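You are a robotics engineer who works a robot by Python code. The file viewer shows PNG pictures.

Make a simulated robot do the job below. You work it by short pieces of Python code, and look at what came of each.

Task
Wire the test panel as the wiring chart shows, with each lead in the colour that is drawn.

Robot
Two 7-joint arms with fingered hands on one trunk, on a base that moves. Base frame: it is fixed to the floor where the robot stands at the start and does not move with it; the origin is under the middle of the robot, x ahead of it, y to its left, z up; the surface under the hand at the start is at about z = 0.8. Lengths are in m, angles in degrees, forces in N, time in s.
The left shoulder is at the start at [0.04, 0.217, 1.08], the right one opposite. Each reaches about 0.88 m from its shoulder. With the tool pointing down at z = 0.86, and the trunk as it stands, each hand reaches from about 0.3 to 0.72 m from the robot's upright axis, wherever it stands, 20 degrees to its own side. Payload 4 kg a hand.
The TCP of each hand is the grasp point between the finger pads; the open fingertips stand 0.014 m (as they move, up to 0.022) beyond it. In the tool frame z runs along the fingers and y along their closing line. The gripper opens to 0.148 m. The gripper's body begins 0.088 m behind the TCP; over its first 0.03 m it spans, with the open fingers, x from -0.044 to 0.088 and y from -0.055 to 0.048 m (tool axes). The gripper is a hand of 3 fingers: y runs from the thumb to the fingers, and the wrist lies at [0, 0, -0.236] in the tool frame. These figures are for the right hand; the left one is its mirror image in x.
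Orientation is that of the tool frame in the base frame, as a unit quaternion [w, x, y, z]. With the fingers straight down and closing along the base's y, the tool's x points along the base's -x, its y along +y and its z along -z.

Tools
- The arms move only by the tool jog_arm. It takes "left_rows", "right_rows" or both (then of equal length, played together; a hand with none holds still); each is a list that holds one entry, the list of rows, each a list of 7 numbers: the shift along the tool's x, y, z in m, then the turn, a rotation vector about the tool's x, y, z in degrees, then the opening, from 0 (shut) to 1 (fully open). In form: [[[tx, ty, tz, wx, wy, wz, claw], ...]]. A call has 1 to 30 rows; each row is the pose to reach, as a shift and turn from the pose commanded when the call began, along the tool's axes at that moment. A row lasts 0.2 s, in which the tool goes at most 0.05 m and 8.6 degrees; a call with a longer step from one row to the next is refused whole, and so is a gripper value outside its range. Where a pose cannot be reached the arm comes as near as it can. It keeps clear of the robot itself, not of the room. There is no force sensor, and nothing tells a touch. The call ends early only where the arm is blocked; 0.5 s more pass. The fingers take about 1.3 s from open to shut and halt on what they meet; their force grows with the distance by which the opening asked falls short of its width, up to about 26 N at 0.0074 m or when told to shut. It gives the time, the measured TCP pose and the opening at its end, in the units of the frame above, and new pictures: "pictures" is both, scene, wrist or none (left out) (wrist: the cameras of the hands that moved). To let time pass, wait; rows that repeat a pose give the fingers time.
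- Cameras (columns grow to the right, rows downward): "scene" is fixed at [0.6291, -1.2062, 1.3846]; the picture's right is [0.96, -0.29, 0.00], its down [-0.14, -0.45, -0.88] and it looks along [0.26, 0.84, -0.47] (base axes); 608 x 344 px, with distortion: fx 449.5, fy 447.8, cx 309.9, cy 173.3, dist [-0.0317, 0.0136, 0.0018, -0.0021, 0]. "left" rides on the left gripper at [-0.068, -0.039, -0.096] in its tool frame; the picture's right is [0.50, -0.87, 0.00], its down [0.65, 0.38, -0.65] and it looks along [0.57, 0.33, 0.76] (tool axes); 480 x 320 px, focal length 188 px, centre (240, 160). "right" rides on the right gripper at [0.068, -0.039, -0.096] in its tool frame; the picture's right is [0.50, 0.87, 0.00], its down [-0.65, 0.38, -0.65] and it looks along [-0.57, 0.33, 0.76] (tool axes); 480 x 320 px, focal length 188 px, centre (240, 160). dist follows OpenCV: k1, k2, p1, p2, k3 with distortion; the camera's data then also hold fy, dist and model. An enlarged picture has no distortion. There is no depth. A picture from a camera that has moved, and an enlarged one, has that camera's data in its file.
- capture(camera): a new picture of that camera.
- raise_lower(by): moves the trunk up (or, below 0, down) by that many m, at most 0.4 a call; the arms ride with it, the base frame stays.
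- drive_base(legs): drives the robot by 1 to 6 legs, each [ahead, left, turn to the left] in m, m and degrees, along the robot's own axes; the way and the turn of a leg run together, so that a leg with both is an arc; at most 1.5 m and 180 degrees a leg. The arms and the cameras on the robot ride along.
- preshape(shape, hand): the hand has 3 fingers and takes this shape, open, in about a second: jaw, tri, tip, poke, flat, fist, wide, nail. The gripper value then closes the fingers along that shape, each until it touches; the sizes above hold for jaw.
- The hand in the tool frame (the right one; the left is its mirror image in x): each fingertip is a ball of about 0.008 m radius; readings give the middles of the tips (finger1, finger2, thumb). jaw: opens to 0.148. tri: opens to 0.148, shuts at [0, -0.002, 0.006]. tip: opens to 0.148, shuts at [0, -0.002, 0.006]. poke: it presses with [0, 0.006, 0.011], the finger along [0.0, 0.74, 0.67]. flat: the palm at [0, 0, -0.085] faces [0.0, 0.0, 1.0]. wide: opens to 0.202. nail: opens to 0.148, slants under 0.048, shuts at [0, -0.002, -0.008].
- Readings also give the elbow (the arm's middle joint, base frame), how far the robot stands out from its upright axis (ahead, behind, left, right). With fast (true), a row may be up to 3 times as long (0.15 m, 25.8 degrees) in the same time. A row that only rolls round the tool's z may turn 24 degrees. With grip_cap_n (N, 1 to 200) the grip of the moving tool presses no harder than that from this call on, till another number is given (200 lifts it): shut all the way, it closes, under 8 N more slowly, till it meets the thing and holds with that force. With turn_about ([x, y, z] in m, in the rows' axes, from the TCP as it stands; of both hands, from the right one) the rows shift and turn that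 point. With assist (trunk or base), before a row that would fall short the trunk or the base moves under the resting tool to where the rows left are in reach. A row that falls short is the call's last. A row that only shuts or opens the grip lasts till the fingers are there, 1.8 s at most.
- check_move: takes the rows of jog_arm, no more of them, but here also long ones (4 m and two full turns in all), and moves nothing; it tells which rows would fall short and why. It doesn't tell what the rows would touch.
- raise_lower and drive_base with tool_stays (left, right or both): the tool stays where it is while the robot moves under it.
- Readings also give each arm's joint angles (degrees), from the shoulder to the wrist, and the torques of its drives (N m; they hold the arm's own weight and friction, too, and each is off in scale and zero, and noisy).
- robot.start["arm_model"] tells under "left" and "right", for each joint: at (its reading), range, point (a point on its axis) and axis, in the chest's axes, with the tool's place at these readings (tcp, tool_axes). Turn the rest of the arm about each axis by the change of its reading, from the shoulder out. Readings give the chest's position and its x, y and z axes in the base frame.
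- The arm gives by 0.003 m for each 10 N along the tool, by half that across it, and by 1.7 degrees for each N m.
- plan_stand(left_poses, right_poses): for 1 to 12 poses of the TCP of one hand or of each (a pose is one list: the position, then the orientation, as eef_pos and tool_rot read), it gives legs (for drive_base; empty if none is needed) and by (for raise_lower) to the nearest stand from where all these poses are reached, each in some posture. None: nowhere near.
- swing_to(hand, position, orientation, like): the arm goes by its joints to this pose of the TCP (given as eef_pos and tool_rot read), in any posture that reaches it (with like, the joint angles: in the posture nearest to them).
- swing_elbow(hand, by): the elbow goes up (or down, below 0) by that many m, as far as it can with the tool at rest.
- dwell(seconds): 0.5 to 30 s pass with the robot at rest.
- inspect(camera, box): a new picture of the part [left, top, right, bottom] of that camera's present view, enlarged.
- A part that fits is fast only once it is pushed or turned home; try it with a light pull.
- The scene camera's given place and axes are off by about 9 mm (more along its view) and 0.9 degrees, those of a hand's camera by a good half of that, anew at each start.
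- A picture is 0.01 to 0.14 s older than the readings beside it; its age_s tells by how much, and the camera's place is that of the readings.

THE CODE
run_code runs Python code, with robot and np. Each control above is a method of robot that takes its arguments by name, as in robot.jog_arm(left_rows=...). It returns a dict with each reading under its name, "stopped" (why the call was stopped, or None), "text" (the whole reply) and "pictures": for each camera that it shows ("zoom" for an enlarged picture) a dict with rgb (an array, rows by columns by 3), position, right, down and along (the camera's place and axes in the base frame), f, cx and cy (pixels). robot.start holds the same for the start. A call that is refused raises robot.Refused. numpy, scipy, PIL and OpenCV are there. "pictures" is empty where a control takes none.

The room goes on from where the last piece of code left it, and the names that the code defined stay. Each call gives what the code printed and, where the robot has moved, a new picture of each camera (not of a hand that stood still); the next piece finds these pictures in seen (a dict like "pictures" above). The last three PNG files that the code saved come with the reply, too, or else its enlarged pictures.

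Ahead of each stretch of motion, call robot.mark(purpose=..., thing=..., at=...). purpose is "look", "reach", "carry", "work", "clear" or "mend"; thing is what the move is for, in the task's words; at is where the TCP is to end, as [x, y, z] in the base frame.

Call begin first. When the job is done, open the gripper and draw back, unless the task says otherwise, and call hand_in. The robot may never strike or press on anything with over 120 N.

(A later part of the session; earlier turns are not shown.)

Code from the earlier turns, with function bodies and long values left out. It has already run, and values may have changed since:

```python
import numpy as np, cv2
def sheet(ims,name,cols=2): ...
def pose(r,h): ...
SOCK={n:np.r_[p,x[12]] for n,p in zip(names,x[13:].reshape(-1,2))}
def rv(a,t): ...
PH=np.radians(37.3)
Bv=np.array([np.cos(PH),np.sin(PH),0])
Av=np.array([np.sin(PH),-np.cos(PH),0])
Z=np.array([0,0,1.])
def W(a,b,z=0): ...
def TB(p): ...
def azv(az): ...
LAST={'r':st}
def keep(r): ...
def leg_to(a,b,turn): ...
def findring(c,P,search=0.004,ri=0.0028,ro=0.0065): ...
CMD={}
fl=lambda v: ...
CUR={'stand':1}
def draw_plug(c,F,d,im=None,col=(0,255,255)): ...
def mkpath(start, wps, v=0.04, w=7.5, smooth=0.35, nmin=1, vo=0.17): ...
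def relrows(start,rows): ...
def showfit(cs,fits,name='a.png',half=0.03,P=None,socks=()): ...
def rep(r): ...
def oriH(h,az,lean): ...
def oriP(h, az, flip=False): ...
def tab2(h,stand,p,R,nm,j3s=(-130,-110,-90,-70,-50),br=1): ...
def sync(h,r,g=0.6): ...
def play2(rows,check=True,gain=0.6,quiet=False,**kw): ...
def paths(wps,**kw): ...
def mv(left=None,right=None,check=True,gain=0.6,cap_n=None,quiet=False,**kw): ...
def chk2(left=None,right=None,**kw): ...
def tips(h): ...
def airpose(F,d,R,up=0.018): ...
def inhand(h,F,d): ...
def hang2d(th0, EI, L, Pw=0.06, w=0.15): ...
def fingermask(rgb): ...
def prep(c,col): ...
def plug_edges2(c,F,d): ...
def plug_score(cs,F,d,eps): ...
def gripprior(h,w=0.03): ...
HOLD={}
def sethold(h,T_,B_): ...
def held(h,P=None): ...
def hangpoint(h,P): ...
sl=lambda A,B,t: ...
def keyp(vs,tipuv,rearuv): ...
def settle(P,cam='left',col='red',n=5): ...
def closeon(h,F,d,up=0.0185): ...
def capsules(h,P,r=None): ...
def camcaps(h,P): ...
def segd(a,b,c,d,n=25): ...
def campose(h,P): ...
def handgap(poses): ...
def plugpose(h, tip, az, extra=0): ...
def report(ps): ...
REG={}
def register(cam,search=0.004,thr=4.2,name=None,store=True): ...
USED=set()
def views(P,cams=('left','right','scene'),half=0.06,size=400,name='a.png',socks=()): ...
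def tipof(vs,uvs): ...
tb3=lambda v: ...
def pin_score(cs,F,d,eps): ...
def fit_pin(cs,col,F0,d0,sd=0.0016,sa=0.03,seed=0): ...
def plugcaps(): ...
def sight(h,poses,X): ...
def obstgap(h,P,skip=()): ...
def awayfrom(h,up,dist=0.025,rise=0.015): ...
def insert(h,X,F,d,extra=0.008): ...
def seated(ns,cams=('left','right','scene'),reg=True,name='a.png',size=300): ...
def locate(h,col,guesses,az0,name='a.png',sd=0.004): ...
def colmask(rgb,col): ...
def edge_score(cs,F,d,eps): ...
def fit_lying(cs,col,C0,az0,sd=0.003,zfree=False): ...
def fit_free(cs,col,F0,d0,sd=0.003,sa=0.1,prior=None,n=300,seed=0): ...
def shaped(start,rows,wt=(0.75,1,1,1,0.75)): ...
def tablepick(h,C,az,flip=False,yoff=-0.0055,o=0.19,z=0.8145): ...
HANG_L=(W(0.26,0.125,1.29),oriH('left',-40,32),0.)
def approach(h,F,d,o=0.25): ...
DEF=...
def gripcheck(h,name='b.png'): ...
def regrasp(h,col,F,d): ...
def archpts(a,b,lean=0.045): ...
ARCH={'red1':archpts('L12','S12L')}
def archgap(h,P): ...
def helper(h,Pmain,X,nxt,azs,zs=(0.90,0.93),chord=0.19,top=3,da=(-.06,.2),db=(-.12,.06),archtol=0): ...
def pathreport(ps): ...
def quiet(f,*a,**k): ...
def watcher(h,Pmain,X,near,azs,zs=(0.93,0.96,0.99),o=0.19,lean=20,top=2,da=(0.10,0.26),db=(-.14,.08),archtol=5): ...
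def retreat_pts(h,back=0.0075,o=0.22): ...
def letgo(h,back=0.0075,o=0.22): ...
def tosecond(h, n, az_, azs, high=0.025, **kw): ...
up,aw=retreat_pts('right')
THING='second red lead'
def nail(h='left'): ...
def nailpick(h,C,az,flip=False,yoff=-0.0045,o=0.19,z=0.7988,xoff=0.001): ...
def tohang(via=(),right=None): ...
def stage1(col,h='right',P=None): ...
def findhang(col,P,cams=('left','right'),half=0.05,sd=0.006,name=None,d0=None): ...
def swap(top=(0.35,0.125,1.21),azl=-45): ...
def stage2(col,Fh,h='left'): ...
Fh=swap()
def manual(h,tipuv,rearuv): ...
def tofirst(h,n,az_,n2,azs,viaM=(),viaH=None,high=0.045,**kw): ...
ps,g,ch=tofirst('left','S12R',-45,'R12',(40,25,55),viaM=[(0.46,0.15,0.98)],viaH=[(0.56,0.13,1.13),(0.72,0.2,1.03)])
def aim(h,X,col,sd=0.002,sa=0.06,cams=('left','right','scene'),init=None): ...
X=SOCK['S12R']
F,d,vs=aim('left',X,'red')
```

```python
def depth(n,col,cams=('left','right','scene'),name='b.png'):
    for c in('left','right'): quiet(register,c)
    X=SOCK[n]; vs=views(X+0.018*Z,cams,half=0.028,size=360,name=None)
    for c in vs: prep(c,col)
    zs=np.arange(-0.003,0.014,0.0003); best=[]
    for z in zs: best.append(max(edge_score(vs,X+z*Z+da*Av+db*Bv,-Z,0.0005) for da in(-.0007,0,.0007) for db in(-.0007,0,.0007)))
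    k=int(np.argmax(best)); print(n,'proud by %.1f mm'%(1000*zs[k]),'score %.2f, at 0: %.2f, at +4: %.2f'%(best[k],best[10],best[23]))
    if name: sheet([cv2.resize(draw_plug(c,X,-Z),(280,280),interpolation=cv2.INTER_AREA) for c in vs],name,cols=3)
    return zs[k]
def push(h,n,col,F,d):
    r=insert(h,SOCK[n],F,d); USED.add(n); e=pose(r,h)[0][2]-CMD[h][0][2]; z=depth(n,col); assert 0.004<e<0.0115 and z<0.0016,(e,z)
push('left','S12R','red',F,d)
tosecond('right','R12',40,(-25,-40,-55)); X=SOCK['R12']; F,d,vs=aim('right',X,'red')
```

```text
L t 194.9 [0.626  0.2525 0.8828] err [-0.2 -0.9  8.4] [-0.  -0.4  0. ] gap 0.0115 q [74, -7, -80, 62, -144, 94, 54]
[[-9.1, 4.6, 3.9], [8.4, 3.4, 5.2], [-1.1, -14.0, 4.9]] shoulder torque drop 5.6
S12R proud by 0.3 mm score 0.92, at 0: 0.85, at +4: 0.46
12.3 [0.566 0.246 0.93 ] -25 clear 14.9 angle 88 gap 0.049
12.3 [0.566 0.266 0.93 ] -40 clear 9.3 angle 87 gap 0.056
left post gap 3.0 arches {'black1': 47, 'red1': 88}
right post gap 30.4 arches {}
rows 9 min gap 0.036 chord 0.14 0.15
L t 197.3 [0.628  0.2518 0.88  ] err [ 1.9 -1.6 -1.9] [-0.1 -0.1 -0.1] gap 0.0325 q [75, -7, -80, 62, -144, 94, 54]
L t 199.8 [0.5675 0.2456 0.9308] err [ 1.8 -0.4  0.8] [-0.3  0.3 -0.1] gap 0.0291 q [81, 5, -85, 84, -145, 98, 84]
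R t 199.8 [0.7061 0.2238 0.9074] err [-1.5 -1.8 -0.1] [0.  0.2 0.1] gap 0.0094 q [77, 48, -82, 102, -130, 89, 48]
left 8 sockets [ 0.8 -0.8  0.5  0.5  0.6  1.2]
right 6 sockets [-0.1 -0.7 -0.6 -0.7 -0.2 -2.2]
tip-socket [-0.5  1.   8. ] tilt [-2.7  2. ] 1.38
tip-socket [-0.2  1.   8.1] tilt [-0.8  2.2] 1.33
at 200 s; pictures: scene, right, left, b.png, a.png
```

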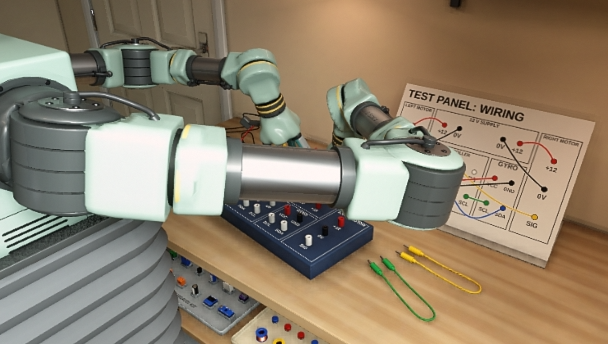

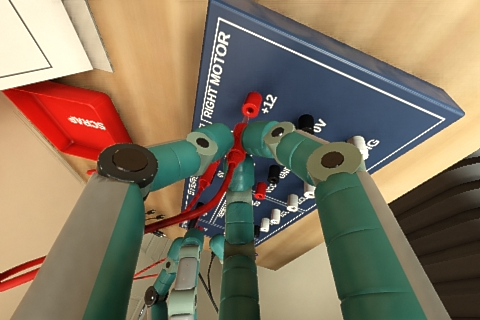

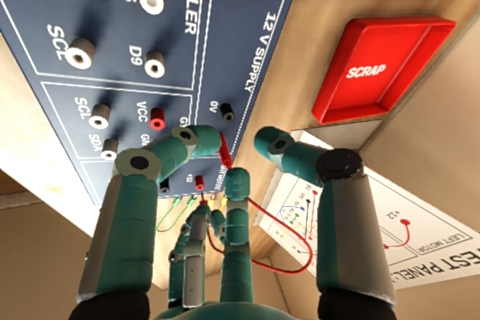

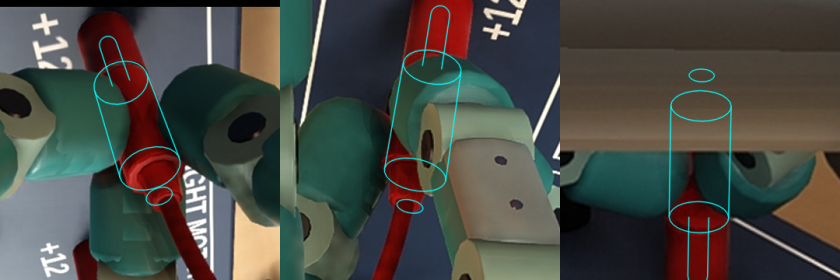

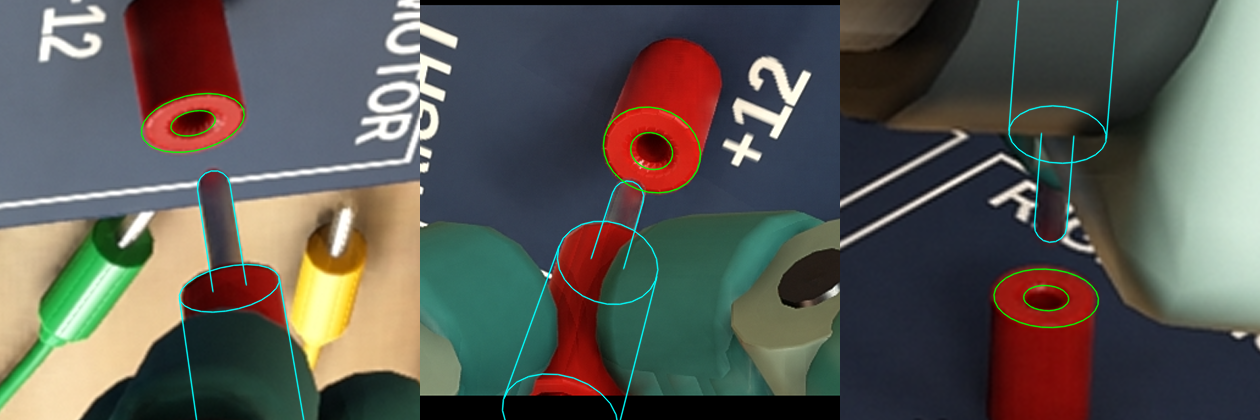

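```python
push('right','R12','red',F,d); ARCH['red2']=archpts('S12R','R12',0.05)
up,aw=retreat_pts('right'); letgo('right')
PLw=(W(0.33,0.19,1.09),oriP('left',10),0.19)
ps=paths({'left':[(W(0.50,0.16,1.03),sl(CMD['left'][1],PLw[1],0.3),0.19),PLw],'right':[up,aw,(W(0.66,0.12,1.05),oriH('right',40,32),0.33)]},v=0.035,smooth=0.8); pathreport(ps)
THING='second black lead'; robot.mark(purpose='reach',thing=THING,at=fl(W(0.23,0.424,0.80))); play2(ps)
for S_ in[(0.47,-0.28,-20,1.2),(0.47,-0.28,-25,1.2),(0.47,-0.28,-20,1.15)]: tab2('left',S_,(0.233,0.427,0.8),oriP('left',48),str(S_[2]))
for S_ in[(0.45,-0.275,-45,1.2),(0.45,-0.275,-50,1.15),(0.45,-0.275,-55,1.2)]: tab2('left',S_,(0.278,0.508,0.8),oriP('left',48),str(S_[2]))
for S_ in[(0.50,-0.275,-65,1.1),(0.45,-0.275,-70,1.15)]: tab2('left',S_,(0.375,0.54,0.8),oriP('left',-152,True),str(S_[2]))
for S_ in[(0.25,-0.28,-40,1.2),(0.25,-0.28,-40,1.15),(0.3,-0.28,-50,1.15)]: tab2('left',S_,(0.037,0.474,0.8),oriP('left',-29),str(S_[2]))
```

```text
R t 202.0 [0.7045 0.2246 0.8828] err [-0.6 -0.4  7.3] [ 0.4 -0.2 -0.1] gap 0.0102 q [76, 45, -84, 99, -132, 90, 47]
[[9.2, 4.8, 5.4], [-10.1, 4.8, 5.5], [1.1, -11.8, 6.4]] shoulder torque drop 4.8
R12 proud by 13.8 mm score 0.64, at 0: 0.56, at +4: 0.39
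Traceback (most recent call last):
  File "code97", line 2, in <module>
    push('right','R12','red',F,d); ARCH['red2']=archpts('S12R','R12',0.05)
    ~~~~^^^^^^^^^^^^^^^^^^^^^^^^^
  File "code96", line 12, in push
    r=insert(h,SOCK[n],F,d); USED.add(n); e=pose(r,h)[0][2]-CMD[h][0][2]; z=depth(n,col); assert 0.004<e<0.0115 and z<0.0016,(e,z)
                                                                                                 ^^^^^^^^^^^^^^^^^^^^^^^^^^^
AssertionError: (np.float64(0.007301162333202216), np.float64(0.013799999999999996))
at 202 s; pictures: scene, right, b.png
```

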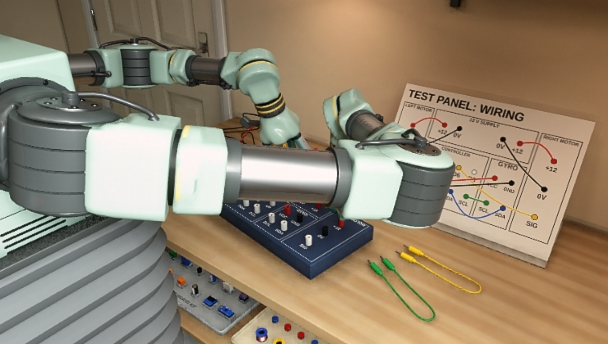

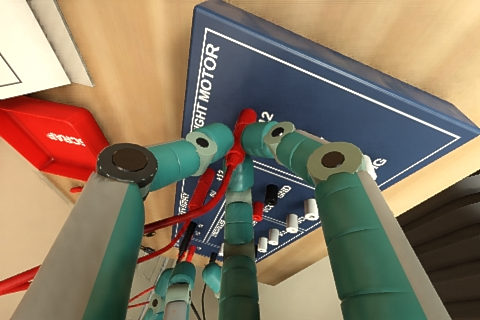

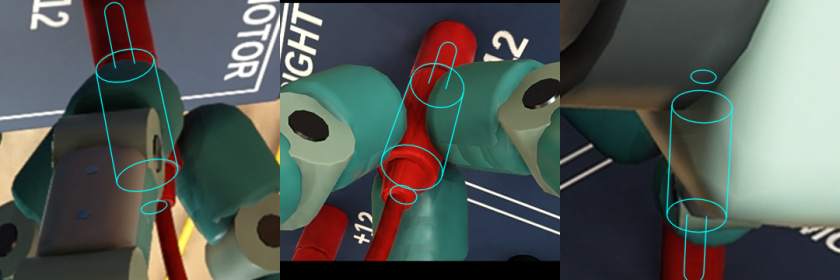

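```python
def depth(n,col,cams=('left','right','scene'),name='b.png'):
    for c in('left','right'): quiet(register,c)
    X=SOCK[n]; vs=views(X+0.018*Z,cams,half=0.028,size=360,name=None)
    for c in vs: prep(c,col)
    zs=np.arange(-0.003,0.0065,0.0003); best=[]
    for z in zs: best.append(max(edge_score(vs,X+z*Z+da*Av+db*Bv,-Z,0.0005) for da in(-.0007,0,.0007) for db in(-.0007,0,.0007)))
    k=int(np.argmax(best)); print(n,'proud by %.1f mm'%(1000*zs[k]),'score %.2f, at 0: %.2f, at +4: %.2f'%(best[k],best[10],best[23]))
    if name: sheet([cv2.resize(draw_plug(c,X,-Z),(280,280),interpolation=cv2.INTER_AREA) for c in vs],name,cols=3)
    return zs[k]
ARCH['red2']=archpts('S12R','R12',0.05)
up,aw=retreat_pts('right'); letgo('right')
PLw=(W(0.33,0.19,1.09),oriP('left',10),0.19)
ps=paths({'left':[(W(0.50,0.16,1.03),sl(CMD['left'][1],PLw[1],0.3),0.19),PLw],'right':[up,aw,(W(0.66,0.12,1.05),oriH('right',40,32),0.33)]},v=0.035,smooth=0.8); pathreport(ps)
THING='second black lead'; robot.mark(purpose='reach',thing=THING,at=fl(W(0.23,0.424,0.80))); play2(ps)
depth('R12','red'); depth('S12R','red',name='c.png')
for S_ in[(0.47,-0.28,-20,1.2),(0.47,-0.28,-25,1.2),(0.47,-0.28,-20,1.15)]: tab2('left',S_,(0.233,0.427,0.8),oriP('left',48),str(S_[2]))
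for S_ in[(0.45,-0.275,-45,1.2),(0.45,-0.275,-50,1.15),(0.45,-0.275,-55,1.2)]: tab2('left',S_,(0.278,0.508,0.8),oriP('left',48),str(S_[2]))
for S_ in[(0.50,-0.275,-65,1.1),(0.45,-0.275,-70,1.15)]: tab2('left',S_,(0.375,0.54,0.8),oriP('left',-152,True),str(S_[2]))
for S_ in[(0.25,-0.28,-40,1.2),(0.25,-0.28,-40,1.15),(0.3,-0.28,-50,1.15)]: tab2('left',S_,(0.037,0.474,0.8),oriP('left',-29),str(S_[2]))
```

```text
R t 203.6 [0.706  0.2247 0.8823] err [ 0.8 -0.3 -0.7] [ 0.1  0.2 -0.2] gap 0.0337 q [76, 45, -84, 99, -131, 90, 47]
left post gap 54.7 arches {'red1': 88, 'black1': 55, 'red2': 36}
right post gap 2.4 arches {'red2': 5}
rows 12 min gap 0.058 chord 0.159 0.34
L t 206.7 [0.3289 0.1885 1.0897] err [-1.1 -1.5 -0.3] [ 0.1  0.  -0.4] gap 0.0291 q [97, 32, -77, 94, -133, 134, 114]
R t 206.7 [0.6609 0.1196 1.0487] err [ 0.9 -0.4 -1.3] [-0.1  0.2  0.2] gap 0.0502 q [82, 58, -68, 136, -129, 93, 70]
right does not see it
R12 proud by 0.6 mm score 1.65, at 0: 1.59, at +4: 1.18
S12R proud by -0.0 mm score 1.50, at 0: 1.50, at +4: 0.89
-20        J4  41 -130:( -77   71  134) -110:( -96   78  134) -90:(-115   87  132) -70:(-133   95  128) -50:(-152  103  122)
-25        J4  50 -130:( -80   68  139) -110:( -98   76  140) -90:(-114   85  137) -70:(-130   94  133) -50:(-148  103  126)
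-20        J4  48 -130:( -81   75  136) -110:(-100   84  136) -90:(-118   93  133) -70:(-136  103  128) -50:(-156  112  120)
-45        J4  37 -130:( -72   71  131) -110:( -88   76  132) -90:(-103   82  132) -70:(-118   88  130) -50:(-134   95  126)
-50        J4  50 -130:( -86   76  137) -110:( -97   81  137) -90:(-106   86  136) -70:(-116   91  134) -50:(-127   98  131)
-55        J4  48 -130:( -75   67  135) -110:( -85   71  136) -90:( -93   75  136) -70:(-101   79  136) -50:(-111   83  134)
-65        J4  49 -130:(-108   93  111) -110:(-106   92  112) -90:(-104   91  112) -70:(-102   90  112) -50:(  13   69   77) -50:(-100   89  112)
-70        J4  49 -130:( -91   79  118) -110:( -89   78  118) -90:( -87   77  118) -70:( -86   76  118) -50:( -84   76  118)
-40        J4  47 -130:( -77   68   59) -110:( -92   74   59) -90:(-106   81   58) -70:(-119   88   56) -50:(-134   96   52)
-40        J4  53 -130:( -86   75   61) -110:( -99   82   60) -90:(-111   88   59) -70:(-123   95   56) -50:(-137  103   51)
-50        J4  56 -130:( -94   77   55) -110:( -97   79   55) -90:(-100   81   54) -70:(-102   82   54) -50:(-105   84   54)
at 207 s; pictures: scene, right, left, b.png, c.png
```

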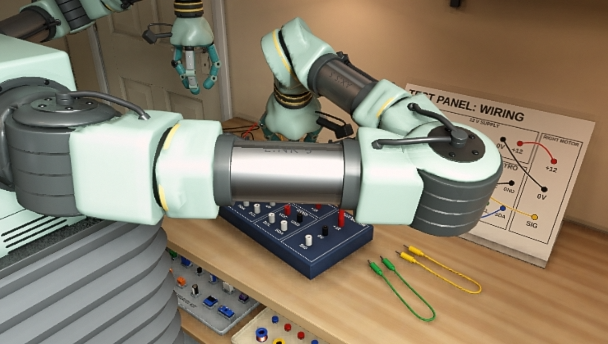

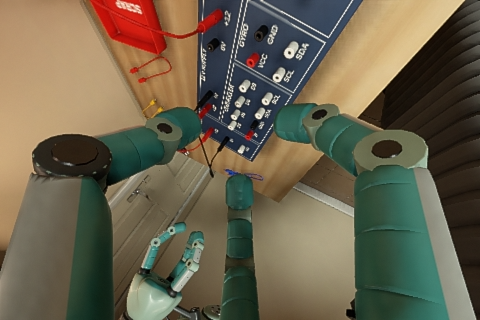

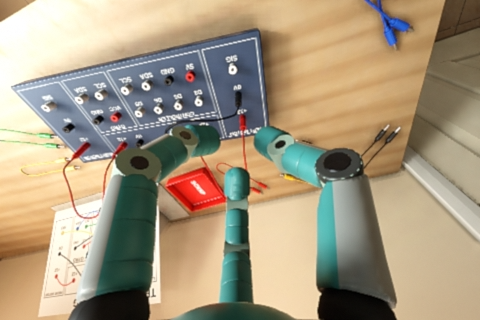

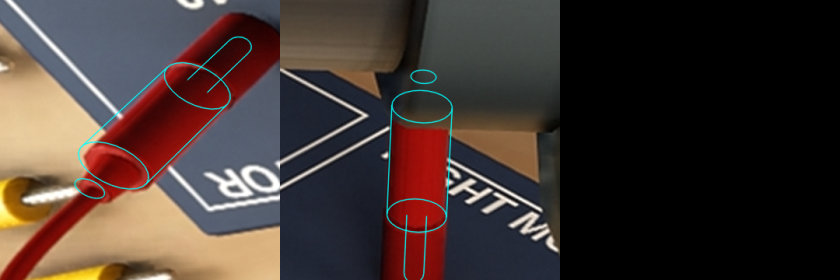

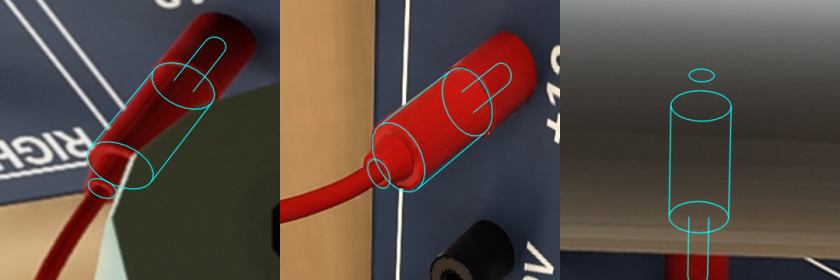

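```python
WF={'a':0.486,'b':-0.319,'turn':0.}
def drive(a,b,turn,stays=None):
    kw={'tool_stays':stays} if stays else {}
    r=keep(robot.drive_base(legs=[leg_to(a,b,turn)],**kw)); x,y,hd=r['robot x, y, heading']; t=TB([x,y,0]); WF.update(a=t[0],b=t[1],turn=hd-np.degrees(PH))
    for h in('left','right'): CMD[h]=[*pose(r,h),CMD[h][2]]
    CUR['stand']+=1; REG.clear(); print('t',r['t'],'stand',np.round([t[0],t[1],WF['turn']],3),TB(r['left_eef_pos']),TB(r['right_eef_pos']),'chest z',r['chest position'][2]); return r
drive(0.47,-0.28,-25,'left')
Rp=oriP('left',48)
mv([(W(0.25,0.30,1.05),sl(CMD['left'][1],Rp,0.6),0.19),(W(0.235,0.41,0.95),Rp,0.19)],v=0.035,smooth=1.0)
nail()
r=mv([(W(0.235,0.425,0.865),Rp,0.2)],v=0.02,vo=0.11,cap_n=200)
REG.clear(); pl=locate('left','black',[(0.23,0.424),(0.25,0.447)],48)
```

```text
t 211.0 stand [  0.468  -0.283 -25.4  ] [0.3288 0.1897 1.0893] [0.816  0.041  1.0474] chest z 1.1995
L t 213.9 [0.2335 0.4099 0.9493] err [-1.5 -0.1 -0.7] [0.1 0.1 0.2] gap 0.0291 q [78, 60, -71, 71, -138, 118, 133]
L t 217.3 [0.2378 0.424  0.8637] err [ 2.8 -1.  -1.3] [0.1 0.1 0.2] gap 0.0406 q [68, 55, -68, 62, -136, 106, 134]
[0.2327 0.4236 0.806 ] 49.9 0.83
[0.2519 0.4458 0.806 ] 49.6 0.73
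at 217 s; pictures: scene, right, left, a.png
```

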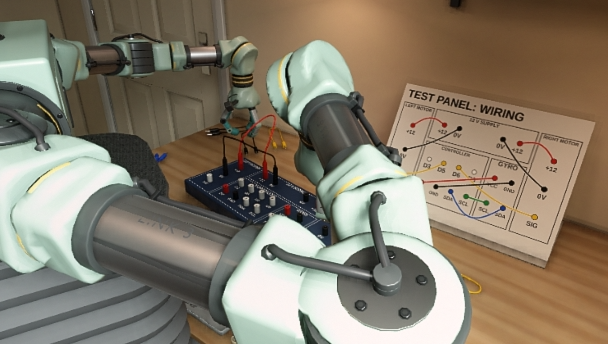

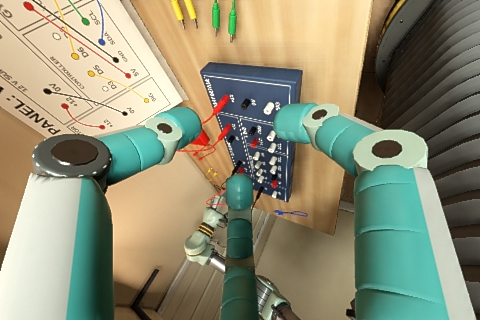

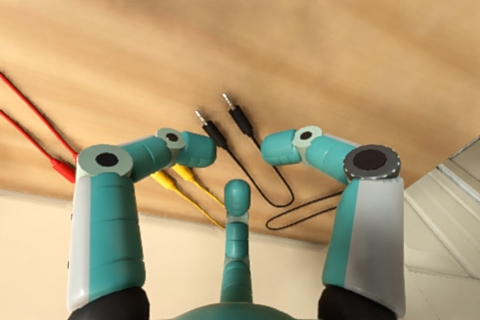

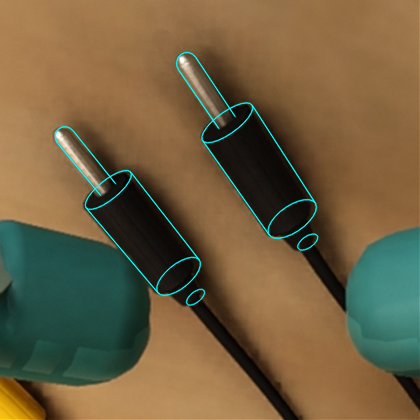

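```python
HO={}
def wv(da,db,dz=0.): return rv(Z,np.radians(HO['yaw']))@(da*Av+db*Bv)+dz*Z
def handover_at(a,b,z=1.045,yaw=0.):
    # middle of the hanging plug
    global HANG_L
    HO.update(P=W(a,b,z),yaw=yaw); HANG_L=(HO['P']-wv(0.062,0.028,-0.245),oriH('left',-40+yaw,32),0.)
def tohang(via=()):
    R0_=CMD['left'][1]; via=[(W(*v[:3]),sl(R0_,HANG_L[1],v[3]),0.) for v in via]
    rows=shaped(tuple(CMD['left']),mkpath(CMD['left'],via+[HANG_L],v=0.037,smooth=1.0))
    rr=mkpath(CMD['right'],[(HO['P']+wv(0.128,-0.055),oriH('right',40+HO['yaw'],32),0.33)],nmin=len(rows)); rows=rows+[rows[-1]]*(len(rr)-len(rows))
    ps={'left':rows,'right':rr}; pathreport(ps); robot.mark(purpose='carry',thing=THING,at=fl(HANG_L[0])); play2(ps); t=np.array(tips('left')); print(t.tolist()); assert t[:2,1].mean()-t[2,1]>20
def stage1(col,h='right',P=None):
    P=HO['P'] if P is None else P; settle(P,h,col)
    F,d,s=findhang(col,P,sd=0.007); assert s>1.3
    approach(h,F+(0.002*Av if h=='right' else 0),d); settle(F,h,col)
    F2,d2,s=findhang(col,F-0.013*d,sd=0.003,d0=d); c,g=inhand(h,F2,d2); assert s>1.1 and np.linalg.norm(c[:2])<0.009
    closeon(h,0.75*F2+0.25*F,d2); assert gripcheck(h,'c.png')
def swap(dtop=(0.028,-0.028,0.17)):
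    y=HO['yaw']; Rtop=oriH('right',60+y,2); ptop=HO['P']+wv(*dtop); Fh=ptop+wv(-0.037,0.031,-0.241); RL2=oriH('left',-45+y,32); pl=airpose(Fh,-Z,RL2,0.017)
    pL,pR=CMD['left'][0],CMD['right'][0]
    L=[((pL+pl)/2+wv(-0.085,0),sl(CMD['left'][1],RL2,.5),0.),(pl,RL2,0.)]; Rr=[((pR+ptop)/2+wv(0.05,0),sl(CMD['right'][1],Rtop,.5),0.),(ptop,Rtop,0.)]
    ps=paths({'left':L,'right':Rr},v=0.03,smooth=1.2); g,ch=report(ps); ag=archgap('left',(pl,RL2,1.0)); print(ag,obstgap('left',(pl,RL2,1.0))); assert g>0.015 and min(list(ag.values())+[99])>10
    robot.mark(purpose='reach',thing='other plug of the '+THING,at=fl(pl)); play2(ps); print(tips('left'),tips('right'))
    keep(robot.preshape(shape='tip',hand='left')); CMD['left'][2]=1.0
    return Fh
ok=nailpick('left',*pl[0]); assert ok
handover_at(0.51,0.15,1.06,-25)
tohang([(0.20,0.39,1.0,0.25),(0.19,0.36,1.18,0.55),(0.26,0.26,1.31,0.85)])
stage1('black')
```

```text
L t 219.0 [0.2344 0.4279 0.7994] err [ 0.7 -0.2  0.6] [ 0.   0.2 -0.1] gap 0.0282 q [62, 51, -66, 53, -135, 97, 135]
[[-20.0, 11.5, -8.4], [19.6, 11.4, -7.8], [-0.5, -22.4, -8.5]]
L t 220.3 [0.2343 0.4276 0.7991] err [ 0.6 -0.5  0.3] [ 0.   0.2 -0.1] gap 0.015 q [62, 51, -66, 53, -135, 97, 135]
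[[-11.2, 6.2, -8.8], [11.2, 6.8, -8.9], [0.6, -16.1, -9.1]]
L t 221.6 [0.2337 0.4286 0.8295] err [0.  0.5 0.7] [ 0.   0.2 -0.1] gap 0.0146 q [64, 53, -67, 56, -135, 101, 135]
[[-10.7, 4.9, -9.0], [12.3, 6.0, -8.1], [0.6, -16.1, -9.1]] separation 21.6
Traceback (most recent call last):
  File "code100", line 27, in <module>
    ok=nailpick('left',*pl[0]); assert ok
                                       ^^
AssertionError
at 222 s; pictures: scene, left, a.png
```

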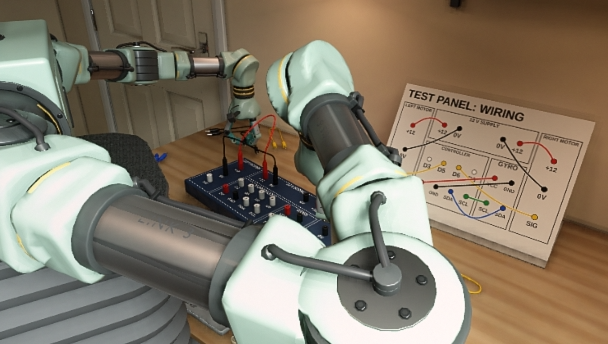

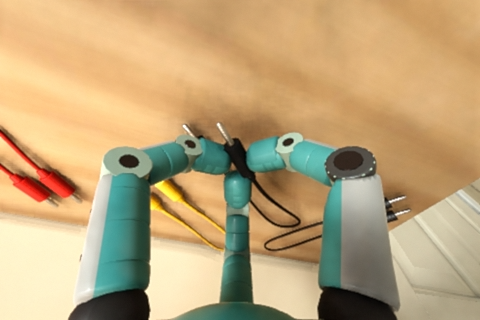

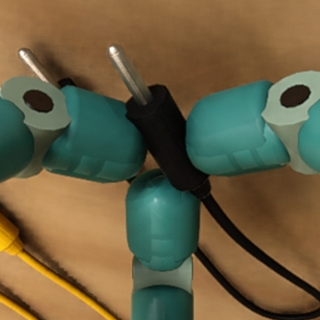

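```python
robot.mark(purpose='mend',thing=THING,at=fl(CMD['left'][0]-0.032*Z))
p,R,_=CMD['left']; p=np.r_[p[:2],0.7958]
r=play2({'left':[(p+s*Z,R,0.0) for s in(0.022,0.010,0.003,0)]},gain=0); print(tips('left'),r['left_joint torques'][:4])
r=play2({'left':[(p+s*Z,R,0.0) for s in(0.006,0.014,0.024,0.034)]}); t=np.array(tips('left')); print(t.tolist(),t[:2,1].mean()-t[2,1],r['left_joint torques'][:4])
pm,Rm=pose(LAST['r'],'left'); vs=views(pm-0.006*Rm[:,2],('left',),half=0.04,size=320)
```

```text
L t 223.0 [0.2325 0.429  0.799 ] err [-1.2  0.6  3.2] [ 0.   0.1 -0. ] gap 0.0146 q [62, 51, -66, 52, -134, 97, 135]
[[-10.7, 4.9, -9.0], [12.5, 5.7, -8.8], [0.6, -16.1, -9.1]] [12.42, 5.16, 2.55, 0.71]
L t 224.4 [0.2346 0.4303 0.8318] err [0.9 1.9 2. ] [ 0.   0.1 -0.1] gap 0.0141 q [65, 53, -67, 56, -135, 101, 135]
[[-9.9, 6.3, -9.9], [12.5, 5.7, -8.8], [-1.0, -15.4, -8.2]] 21.4 [15.53, 6.63, 4.34, 1.18]
at 224 s; pictures: scene, a.png
```

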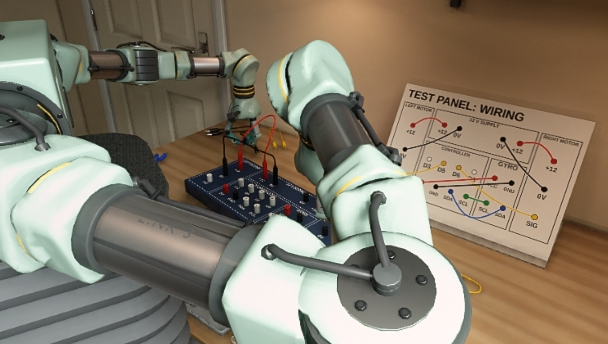

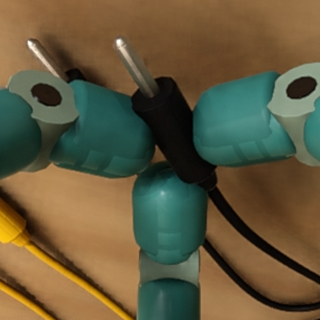

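```python
quiet(register,'left'); vs=views(pm-0.004*Rm[:,2],('left','scene','right'),half=0.035,size=420,name=None)
F,d,s=fit_free(vs[:2],'black',pm+Rm@np.array([-0.013,-0.004,-0.002]),-Rm[:,0],0.003,0.1); print(Rm.T@(F-pm)*1000,Rm.T@d,s)
F1,d1,s=fit_free(vs[:1],'black',F,d,0.003,0.1); print(Rm.T@(F1-pm)*1000,Rm.T@d1,s)
showfit(vs,[(F,d)],half=0.035,P=pm-0.004*Rm[:,2])
print(LAST['r']['chest axes'],LAST['r']['chest position'])
```

```text
[-17.0123  -7.8467  -3.231 ] [-0.985  -0.1081  0.1343] 0.8011521889538984
[-15.863   -7.0729  -1.314 ] [-0.9936 -0.0854  0.0745] 0.6264024987941735
[[0.9782, 0.2077, -0.0041], [-0.2077, 0.9782, -0.0006], [0.0039, 0.0014, 1.0]] [0.3659, -0.5819, 1.1978]
at 224 s; pictures: a.png
```

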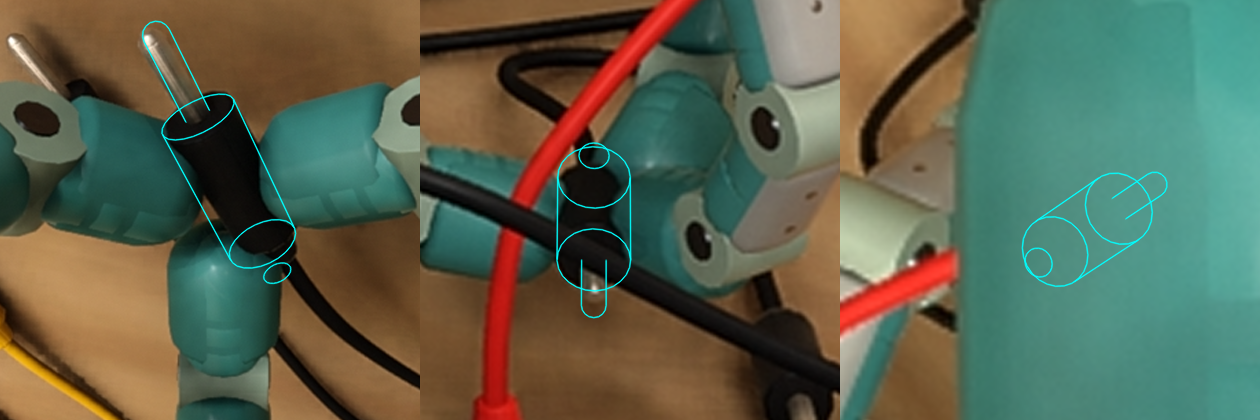

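```python
p,R,_=CMD['left']; p=np.r_[p[:2],0.7972]
r=play2({'left':[(p+s*Z,R,0.0) for s in(0.02,0.008,0.002)]+[(p+0.002*Z,R,0.19)]},gain=0)
REG.clear(); pm,Rm=pose(r,'left'); g=TB(pm+Rm@np.array([-0.003,-0.005,0])); pl=locate('left','black',[g[:2]],46,sd=0.002); C,az=pl[0]; print(Rm.T@(C-pm)*1000)
```

```text
L t 226.5 [0.2353 0.4289 0.7998] err [ 1.1 -0.6  0.6] [0.  0.2 0. ] gap 0.0299 q [62, 51, -66, 53, -134, 97, 135]
[0.2337 0.4212 0.806 ] 47.5 0.5
[-3.7184 -6.9325 -6.1604]
at 227 s; pictures: scene, left, a.png
```

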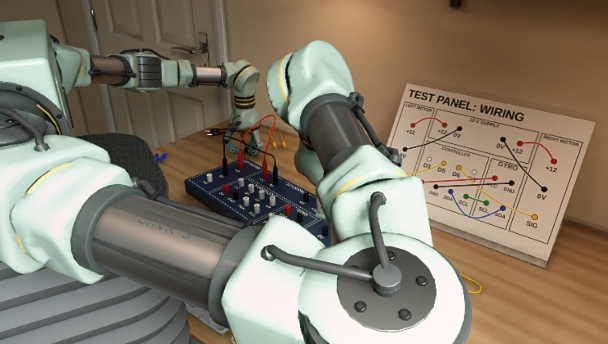

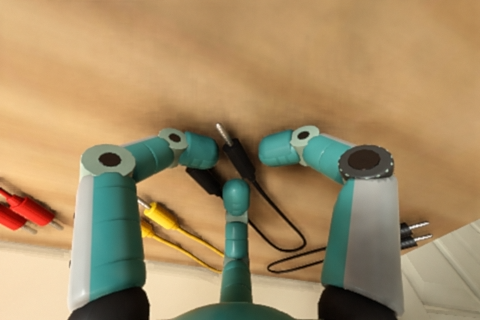

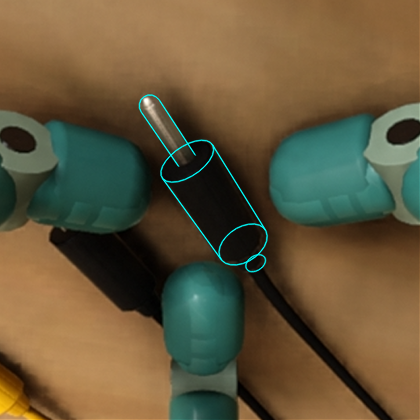

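```python
p,R,_=CMD['left']; p=np.r_[(p+R@np.array([-0.0025,-0.0015,0]))[:2],0.7968]
r=play2({'left':[(p+0.002*Z,R,0.19),(p,R,0.19)]},gain=0); r=play2({'left':[(p,R,0.0)]},gain=0,grip_cap_n=5); print(tips('left'))
robot.mark(purpose='carry',thing=THING,at=fl(p+0.4*Z))
r=play2({'left':[(p+s*Z,R,0.0) for s in(0.006,0.014,0.024,0.034)]}); t=np.array(tips('left')); print(t.tolist(),t[:2,1].mean()-t[2,1])
pm,Rm=pose(LAST['r'],'left'); vs=views(pm-0.006*Rm[:,2],('left',),half=0.04,size=320)
```

```text
L t 227.3 [0.2373 0.4282 0.7992] err [2.1 1.4 2.4] [ 0.2 -0.2 -0.2] gap 0.0299 q [61, 51, -66, 54, -135, 97, 136]
L t 228.2 [0.2382 0.4268 0.8001] err [3.  0.  3.3] [ 0.1 -0.  -0.2] gap 0.0161 q [61, 51, -66, 54, -135, 97, 136]
[[-13.0, 8.2, -8.0], [14.8, 8.6, -8.0], [-0.3, -16.4, -7.4]]
L t 229.6 [0.2357 0.4261 0.831 ] err [ 0.5 -0.7  0.2] [-0.2  0.1 -0.1] gap 0.0161 q [64, 53, -67, 58, -135, 101, 136]
[[-11.5, 7.0, -8.8], [13.0, 8.4, -8.6], [-0.2, -17.1, -8.5]] 24.8
at 230 s; pictures: scene, left, a.png
```

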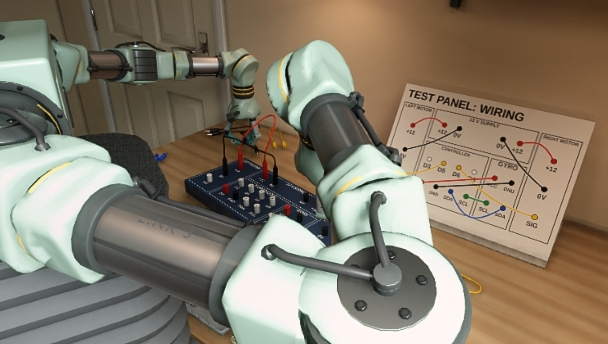

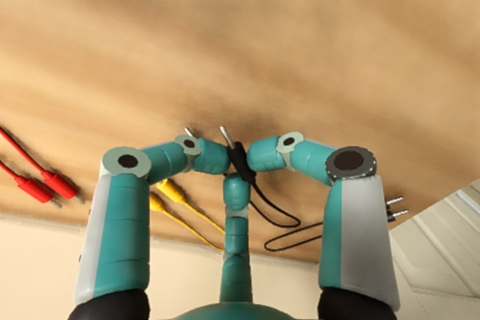

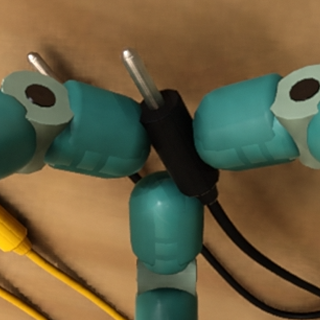

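```python
def nailpick(h,C,az,flip=False,yoff=-0.0048,o=0.19,z=0.7975,xoff=0.0):
    R=oriP(h,az,flip); pm,Rm=pose(LAST['r'],h); dxy=(CMD[h][0]-pm)*np.array([1,1,0]); p=np.r_[C[:2],z]-yoff*R[:,1]-xoff*azv(az)*(-1 if flip else 1)+dxy
    robot.mark(purpose='reach',thing=THING,at=fl(p))
    r=mv(**{h:[(p+0.025*Z,R,o),(p,R,o)]},v=0.016,gain=0,smooth=0.3); print(tips(h)); e=pose(r,h)[0][2]-p[2]
    if e<0.0014: p=p-(0.0024-max(e,0))*Z; r=play2({h:[(p,R,o)]},gain=0)
    r=play2({h:[(p,R,0.0)]},gain=0,grip_cap_n=5); print(tips(h))
    robot.mark(purpose='carry',thing=THING,at=fl(p+0.4*Z))
    play2({h:[(p+s*Z,R,0.0) for s in(0.007,0.015,0.024,0.034)]}); t=np.array(tips(h)); sep=t[:2,1].mean()-t[2,1]; print(tips(h),'separation %.1f'%sep)
    if sep<=22.5: pm,Rm=pose(LAST['r'],h); views(pm-0.006*Rm[:,2],(h,),half=0.04,size=320)
    return sep>22.5
handover_at(0.51,0.15,1.06,-25)
tohang([(0.20,0.39,1.0,0.25),(0.19,0.36,1.18,0.55),(0.26,0.26,1.31,0.85)])
stage1('black')
```

```text
left post gap 1000 arches {'red1': 84, 'black1': 137}
right post gap 1000 arches {}
rows 28 min gap 0.203 chord 0.311 0.725
L t 236.4 [0.4398 0.1482 1.3057] err [-2.2 -2.7  0.7] [-0.1 -0.1 -0. ] gap 0.0163 q [114, 52, -51, 117, -114, 133, 49]
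R t 236.4 [0.6025 0.0457 1.06  ] err [-0.3 -0.3  0. ] [-0.1  0.1 -0.1] gap 0.0502 q [92, 18, -75, 144, -148, 117, 104]
[[-11.5, 7.0, -9.5], [13.5, 7.9, -9.1], [-0.2, -16.5, -9.0]]
hang [0.4995 0.1373 1.0501] [-0.7  0.5] score [1.7  1.84] spread 0.5
R t 240.0 [0.5041 0.1342 1.0729] err [ 1.4 -0.1 -0.8] [-0.1  0.1 -0.1] gap 0.0381 q [94, 0, -78, 119, -149, 112, 100]
hang [0.4999 0.1365 1.0474] [-2.8  3.4] score [1.43 1.43] spread 0.1
right F [ 7.5  8.3 23.4] d [0.39 0.26 0.88] axis at tips [-0.2  3.1  6. ] grip from front 19.7 tilt from vertical [-2.8  3.4]
R t 242.1 [0.5007 0.1334 1.073 ] err [-0.2  0.9  1.1] [-0.   0.1 -0.1] gap 0.0087 q [94, 0, -78, 120, -149, 112, 101]
[[9.6, 6.2, 5.9], [-10.6, 6.7, 5.0], [-0.4, -11.9, 5.9]]
tip radii [11.7 12.  12.2]
at 242 s; pictures: scene, right, left, c.png
```

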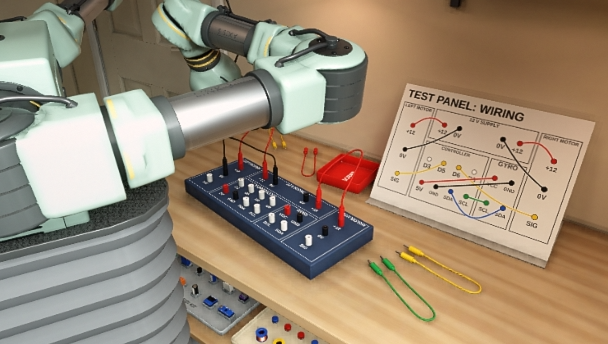

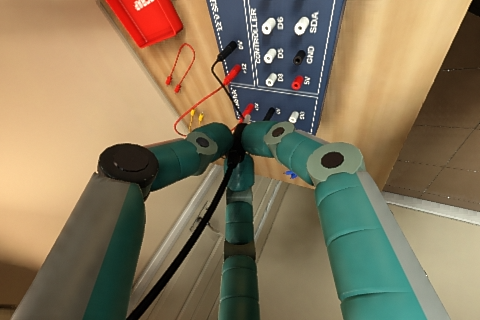

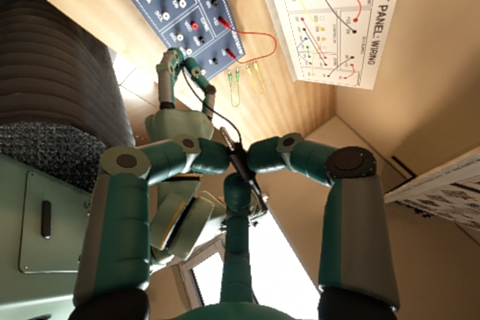

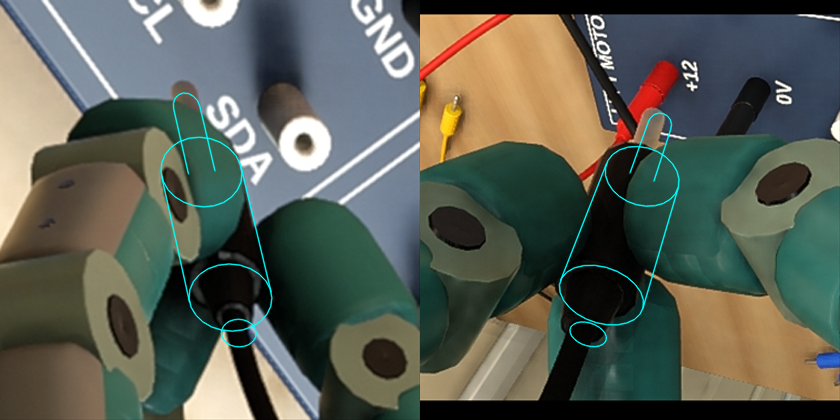

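```python
def stage2(col,Fh,h='left'):
    settle(Fh,h,col); F,d,s=findhang(col,Fh+0.013*Z,sd=0.007); assert s>1.2; inhand(h,F,d)
    assert regrasp(h,col,F,d)
def regrasp(h,col,F,d):
    R=CMD[h][1]; pm,_=pose(LAST['r'],h); pg=airpose(F,d,R,0.0175)+(CMD[h][0]-pm)
    mv(**{h:[(pg,R,0.27)]},v=0.02,vo=0.16)
    settle(F,h,col); F2,d2,s=findhang(col,F-0.013*d,sd=0.003,d0=d); c,g=inhand(h,F2,d2); assert s>1.0 and np.linalg.norm(c[:2])<0.010
    closeon(h,0.7*F2+0.3*F,d2,0.0175); return gripcheck(h)
Fh=swap(); stage2('black',Fh)
for az_ in(-30,-40,-50,-60,-70,-80):
    P_=(*plugpose('left',SOCK['S0R']-0.018*Z,az_),0.); Po=(P_[0],P_[1],0.22); print(az_,obstgap('left',P_,['S0R']),obstgap('left',Po,['S0R']),archgap('left',P_))
for az_ in(10,20,30,40,50,60):
    P_=(*plugpose('right',SOCK['R0']-0.018*Z,az_),0.); Po=(P_[0],P_[1],0.22); print(az_,obstgap('right',P_,['R0']),obstgap('right',Po,['R0']),archgap('right',P_))
```

```text
rows 13 min gap 0.051 chord 0.15 0.224
{'red1': 113, 'black1': 80, 'red2': 138} 107.8
L t 245.4 [0.4995 0.1555 1.0116] err [-0.7  0.1  0.5] [-0.3 -0.  -0.2] gap 0.0163 q [68, 56, -58, 142, -137, 99, 67]
R t 245.4 [0.5233 0.1124 1.2303] err [-0.2 -0.4  0.3] [ 0.1  0.  -0.1] gap 0.0083 q [120, -5, -76, 80, -109, 128, 45]
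[[-11.5, 7.0, -9.5], [14.2, 6.9, -9.0], [-0.2, -16.5, -9.0]] [[8.8, 5.5, 5.4], [-10.0, 5.3, 6.1], [-0.4, -11.9, 5.9]]
hang [0.501  0.1562 0.9953] [6. 3.] score [1.14 1.32] spread 17.8
left F [-6.6  3.6 14.3] d [-0.38  0.2   0.9 ] axis at tips [-3.1  1.7  6. ] grip from front 9.2 tilt from vertical [6. 3.]
L t 251.4 [0.4956 0.1539 1.0167] err [-0.5 -0.2 -1.1] [-0.1 -0.1 -0. ] gap 0.0383 q [68, 56, -57, 142, -136, 99, 66]
hang [0.5001 0.1539 0.9934] [11.6  0.1] score [1.49 1.28] spread 2.3
left F [-6.9  5.7 21.9] d [-0.28  0.24  0.93] axis at tips [-2.1  1.7  6. ] grip from front 17.1 tilt from vertical [11.6  0.1]
L t 253.8 [0.4939 0.1546 1.0158] err [-0.1  1.1 -0.8] [-0.1 -0.  -0. ] gap 0.0088 q [68, 56, -57, 143, -136, 99, 66]
[[-9.6, 4.6, 5.8], [10.4, 6.2, 5.1], [0.3, -11.3, 4.4]]
tip radii [11.  11.9 11.1]
-30 -4.3 -10.9 {'red1': 59, 'black1': 28, 'red2': -4}
-40 -3.2 -9.5 {'red1': 46, 'black1': 13, 'red2': 0}
-50 -0.1 -4.7 {'red1': 39, 'black1': 4, 'red2': 4}
-60 3.7 0.9 {'red1': 37, 'black1': 7, 'red2': 8}
-70 8.0 6.1 {'red1': 42, 'black1': 18, 'red2': 13}
-80 12.6 10.4 {'red1': 53, 'black1': 33, 'red2': 17}
10 15.3 11.1 {'red2': 25}
20 16.6 11.7 {'red2': 21}
30 12.9 7.6 {'red2': 16}
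40 9.3 3.6 {'red2': 10}
50 6.5 0.6 {'red2': 3}
60 5.1 -0.4 {'red2': -4}
at 254 s; pictures: scene, right, left, b.png
```

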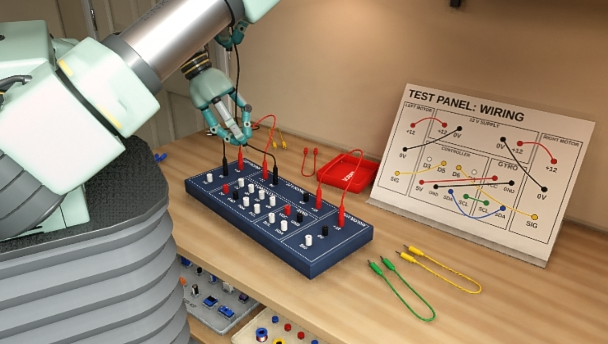

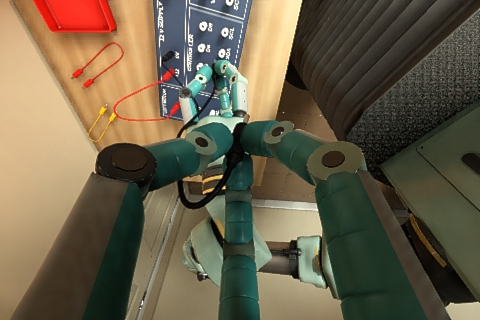

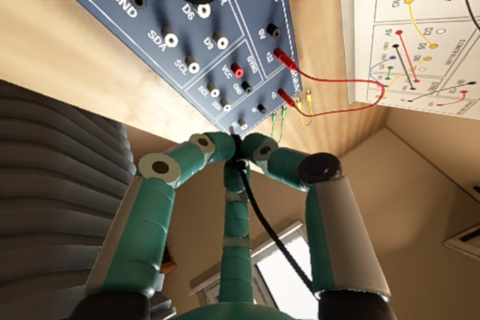

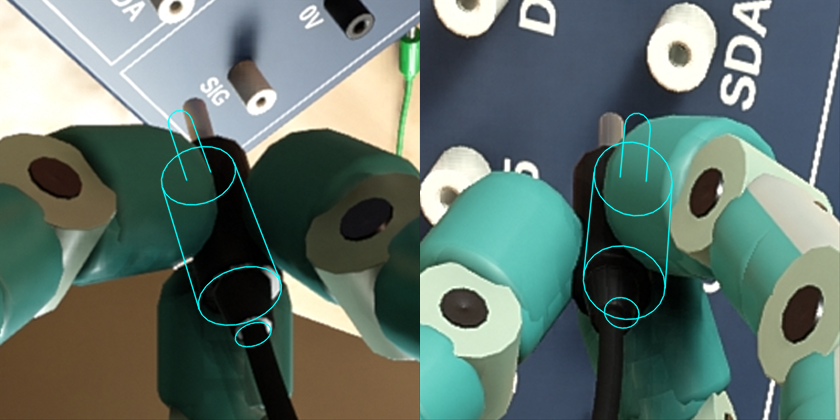

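```python
manual('left',[(195,109),(610,123)],[(257,330),(611,316)])
ps,g,ch=tofirst('left','S0R',-70,'R0',(20,35,5),viaH=[(0.68,0.13,1.10)]); assert g>0.02 and ch<0.24
robot.mark(purpose='carry',thing=THING+' to 12 V SUPPLY 0V (right)',at=fl(ps['left'][-1][0])); r=play2(ps)
X=SOCK['S0R']; F,d,vs=aim('left',X,'black',sd=0.0025)
```

```text
len 47.5 res [0.4 0.4] [0.2 0.2]
left F [-3.7  1.  23.5] d [-0.22  0.1   0.97] axis at tips [ 0.2 -0.9  6. ] grip from front 18.0 tilt from vertical [16.7  6.9]
11.4 [0.738 0.159 0.9  ] 20 clear 6.9 angle 84 gap 0.095 {'red2': 62}
11.4 [0.638 0.159 0.93 ] 35 clear 9.8 angle 80 gap 0.044 {'red2': 71}
11.1 [0.638 0.139 0.93 ] 35 clear 11.6 angle 82 gap 0.062 {'red2': 86}
left post gap 18.4 arches {'red1': 52, 'black1': 33, 'red2': 17}
right post gap 66.9 arches {'red2': 62}
rows 12 min gap 0.056 chord 0.188 0.215
every row is in reach
L t 256.9 [0.5868 0.2592 0.9078] err [ 2.5 -0.2 -0. ] [ 0.1 -0.1 -0.1] gap 0.0089 q [72, 34, -74, 100, -139, 101, 47]
R t 256.9 [0.7394 0.1565 0.9414] err [ 0.1 -1.   2. ] [-0.1 -0.3 -0. ] gap 0.0099 q [81, 29, -83, 107, -136, 98, 62]
left 7 sockets [ 1.4 -0.8  0.8  0.6 -2.5  1.1]
right 3 sockets [-0.2 -0.6 -1.5 -1.6 -2.   2.4]
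tip-socket [ 4.8 -1.9  8.7] tilt [ 3.4 -0.3] 1.11
tip-socket [ 3.4 -1.4 10.7] tilt [ 4.7 -2.7] 1.3
at 257 s; pictures: scene, right, left, a.png
```

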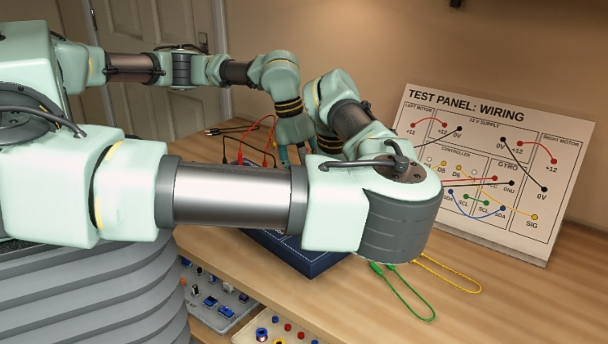

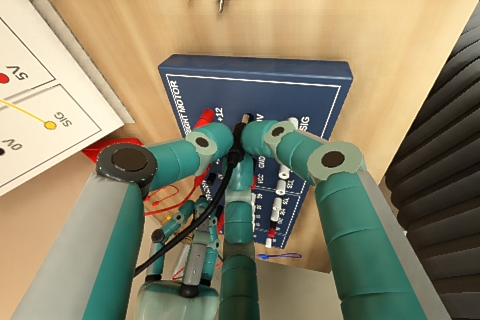

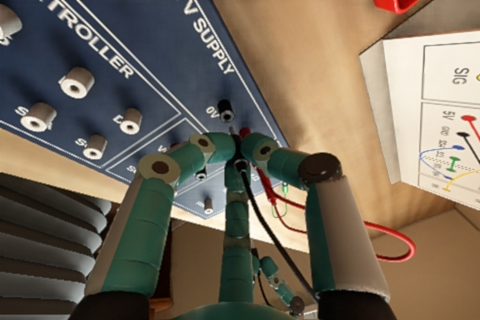

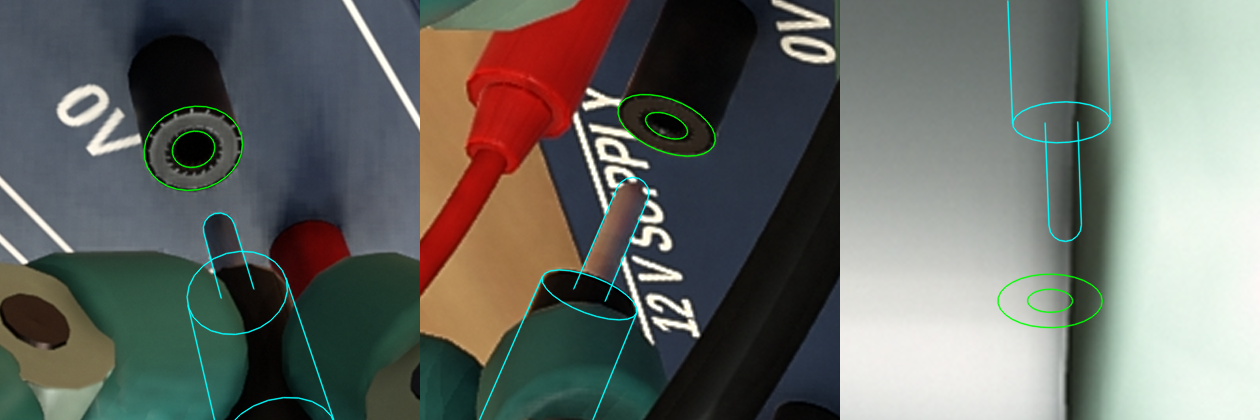

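```python
def aim(h,X,col,sd=0.002,sa=0.06,init=None):
    for c in('left','right'):
        sv=quiet(register,c); print(c,len(sv),'sockets',np.round(REG[c][0]*1000,1) if c in REG else None)
    vs=views(X+0.013*Z,half=0.026,size=420,name=None); F0,d0=init or held(h); use=[]
    for c in vs:
        Q,s,_=findring(c,X,0.0015); print(' ',c['cam'],'ring %.1f'%s,tb3(Q-X)[:2],end='')
        if c['cam']!='scene' or s>2.9: use.append(c)
    print(); vs=use
    fits=[fit_pin(vs,col,F0,d0,sd,sa,seed) for seed in(0,1,2)]; F,d,s=max(fits,key=lambda t:t[2]); fits.append(fit_pin(vs,col,F,d,0.0007,0.04,5)); F,d,s=max(fits,key=lambda t:t[2])
    print('tip-socket',tb3(F+0.016*d-X),'tilt',np.degrees([d@Av,d@Bv]).round(1),'scores',np.round([f[2] for f in fits],2),'spread',np.round([1000*np.linalg.norm(f[0]+.016*f[1]-F-.016*d) for f in fits],1))
    showfit(vs,[(F,d)],half=0.026,P=X+0.013*Z,socks=[X]); return F,d,vs
F,d,vs=aim('left',X,'black',sd=0.0025)
```

```text
left 7 sockets [ 1.4 -0.9  0.9  0.6 -2.4  1. ]
right 3 sockets [-0.2 -0.6 -1.5 -1.6 -2.   2.4]
  left ring 4.9 [-0.3  0.2]  right ring 4.2 [ 0.2 -0. ]  scene ring 2.1 [ 0.9 -1.5]
tip-socket [ 3.1 -1.  11.2] tilt [1.7 0.2] scores [1.12 1.28 1.29 1.3 ] spread [3.2 0.1 0.  0. ]
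at 257 s; pictures: a.png
```

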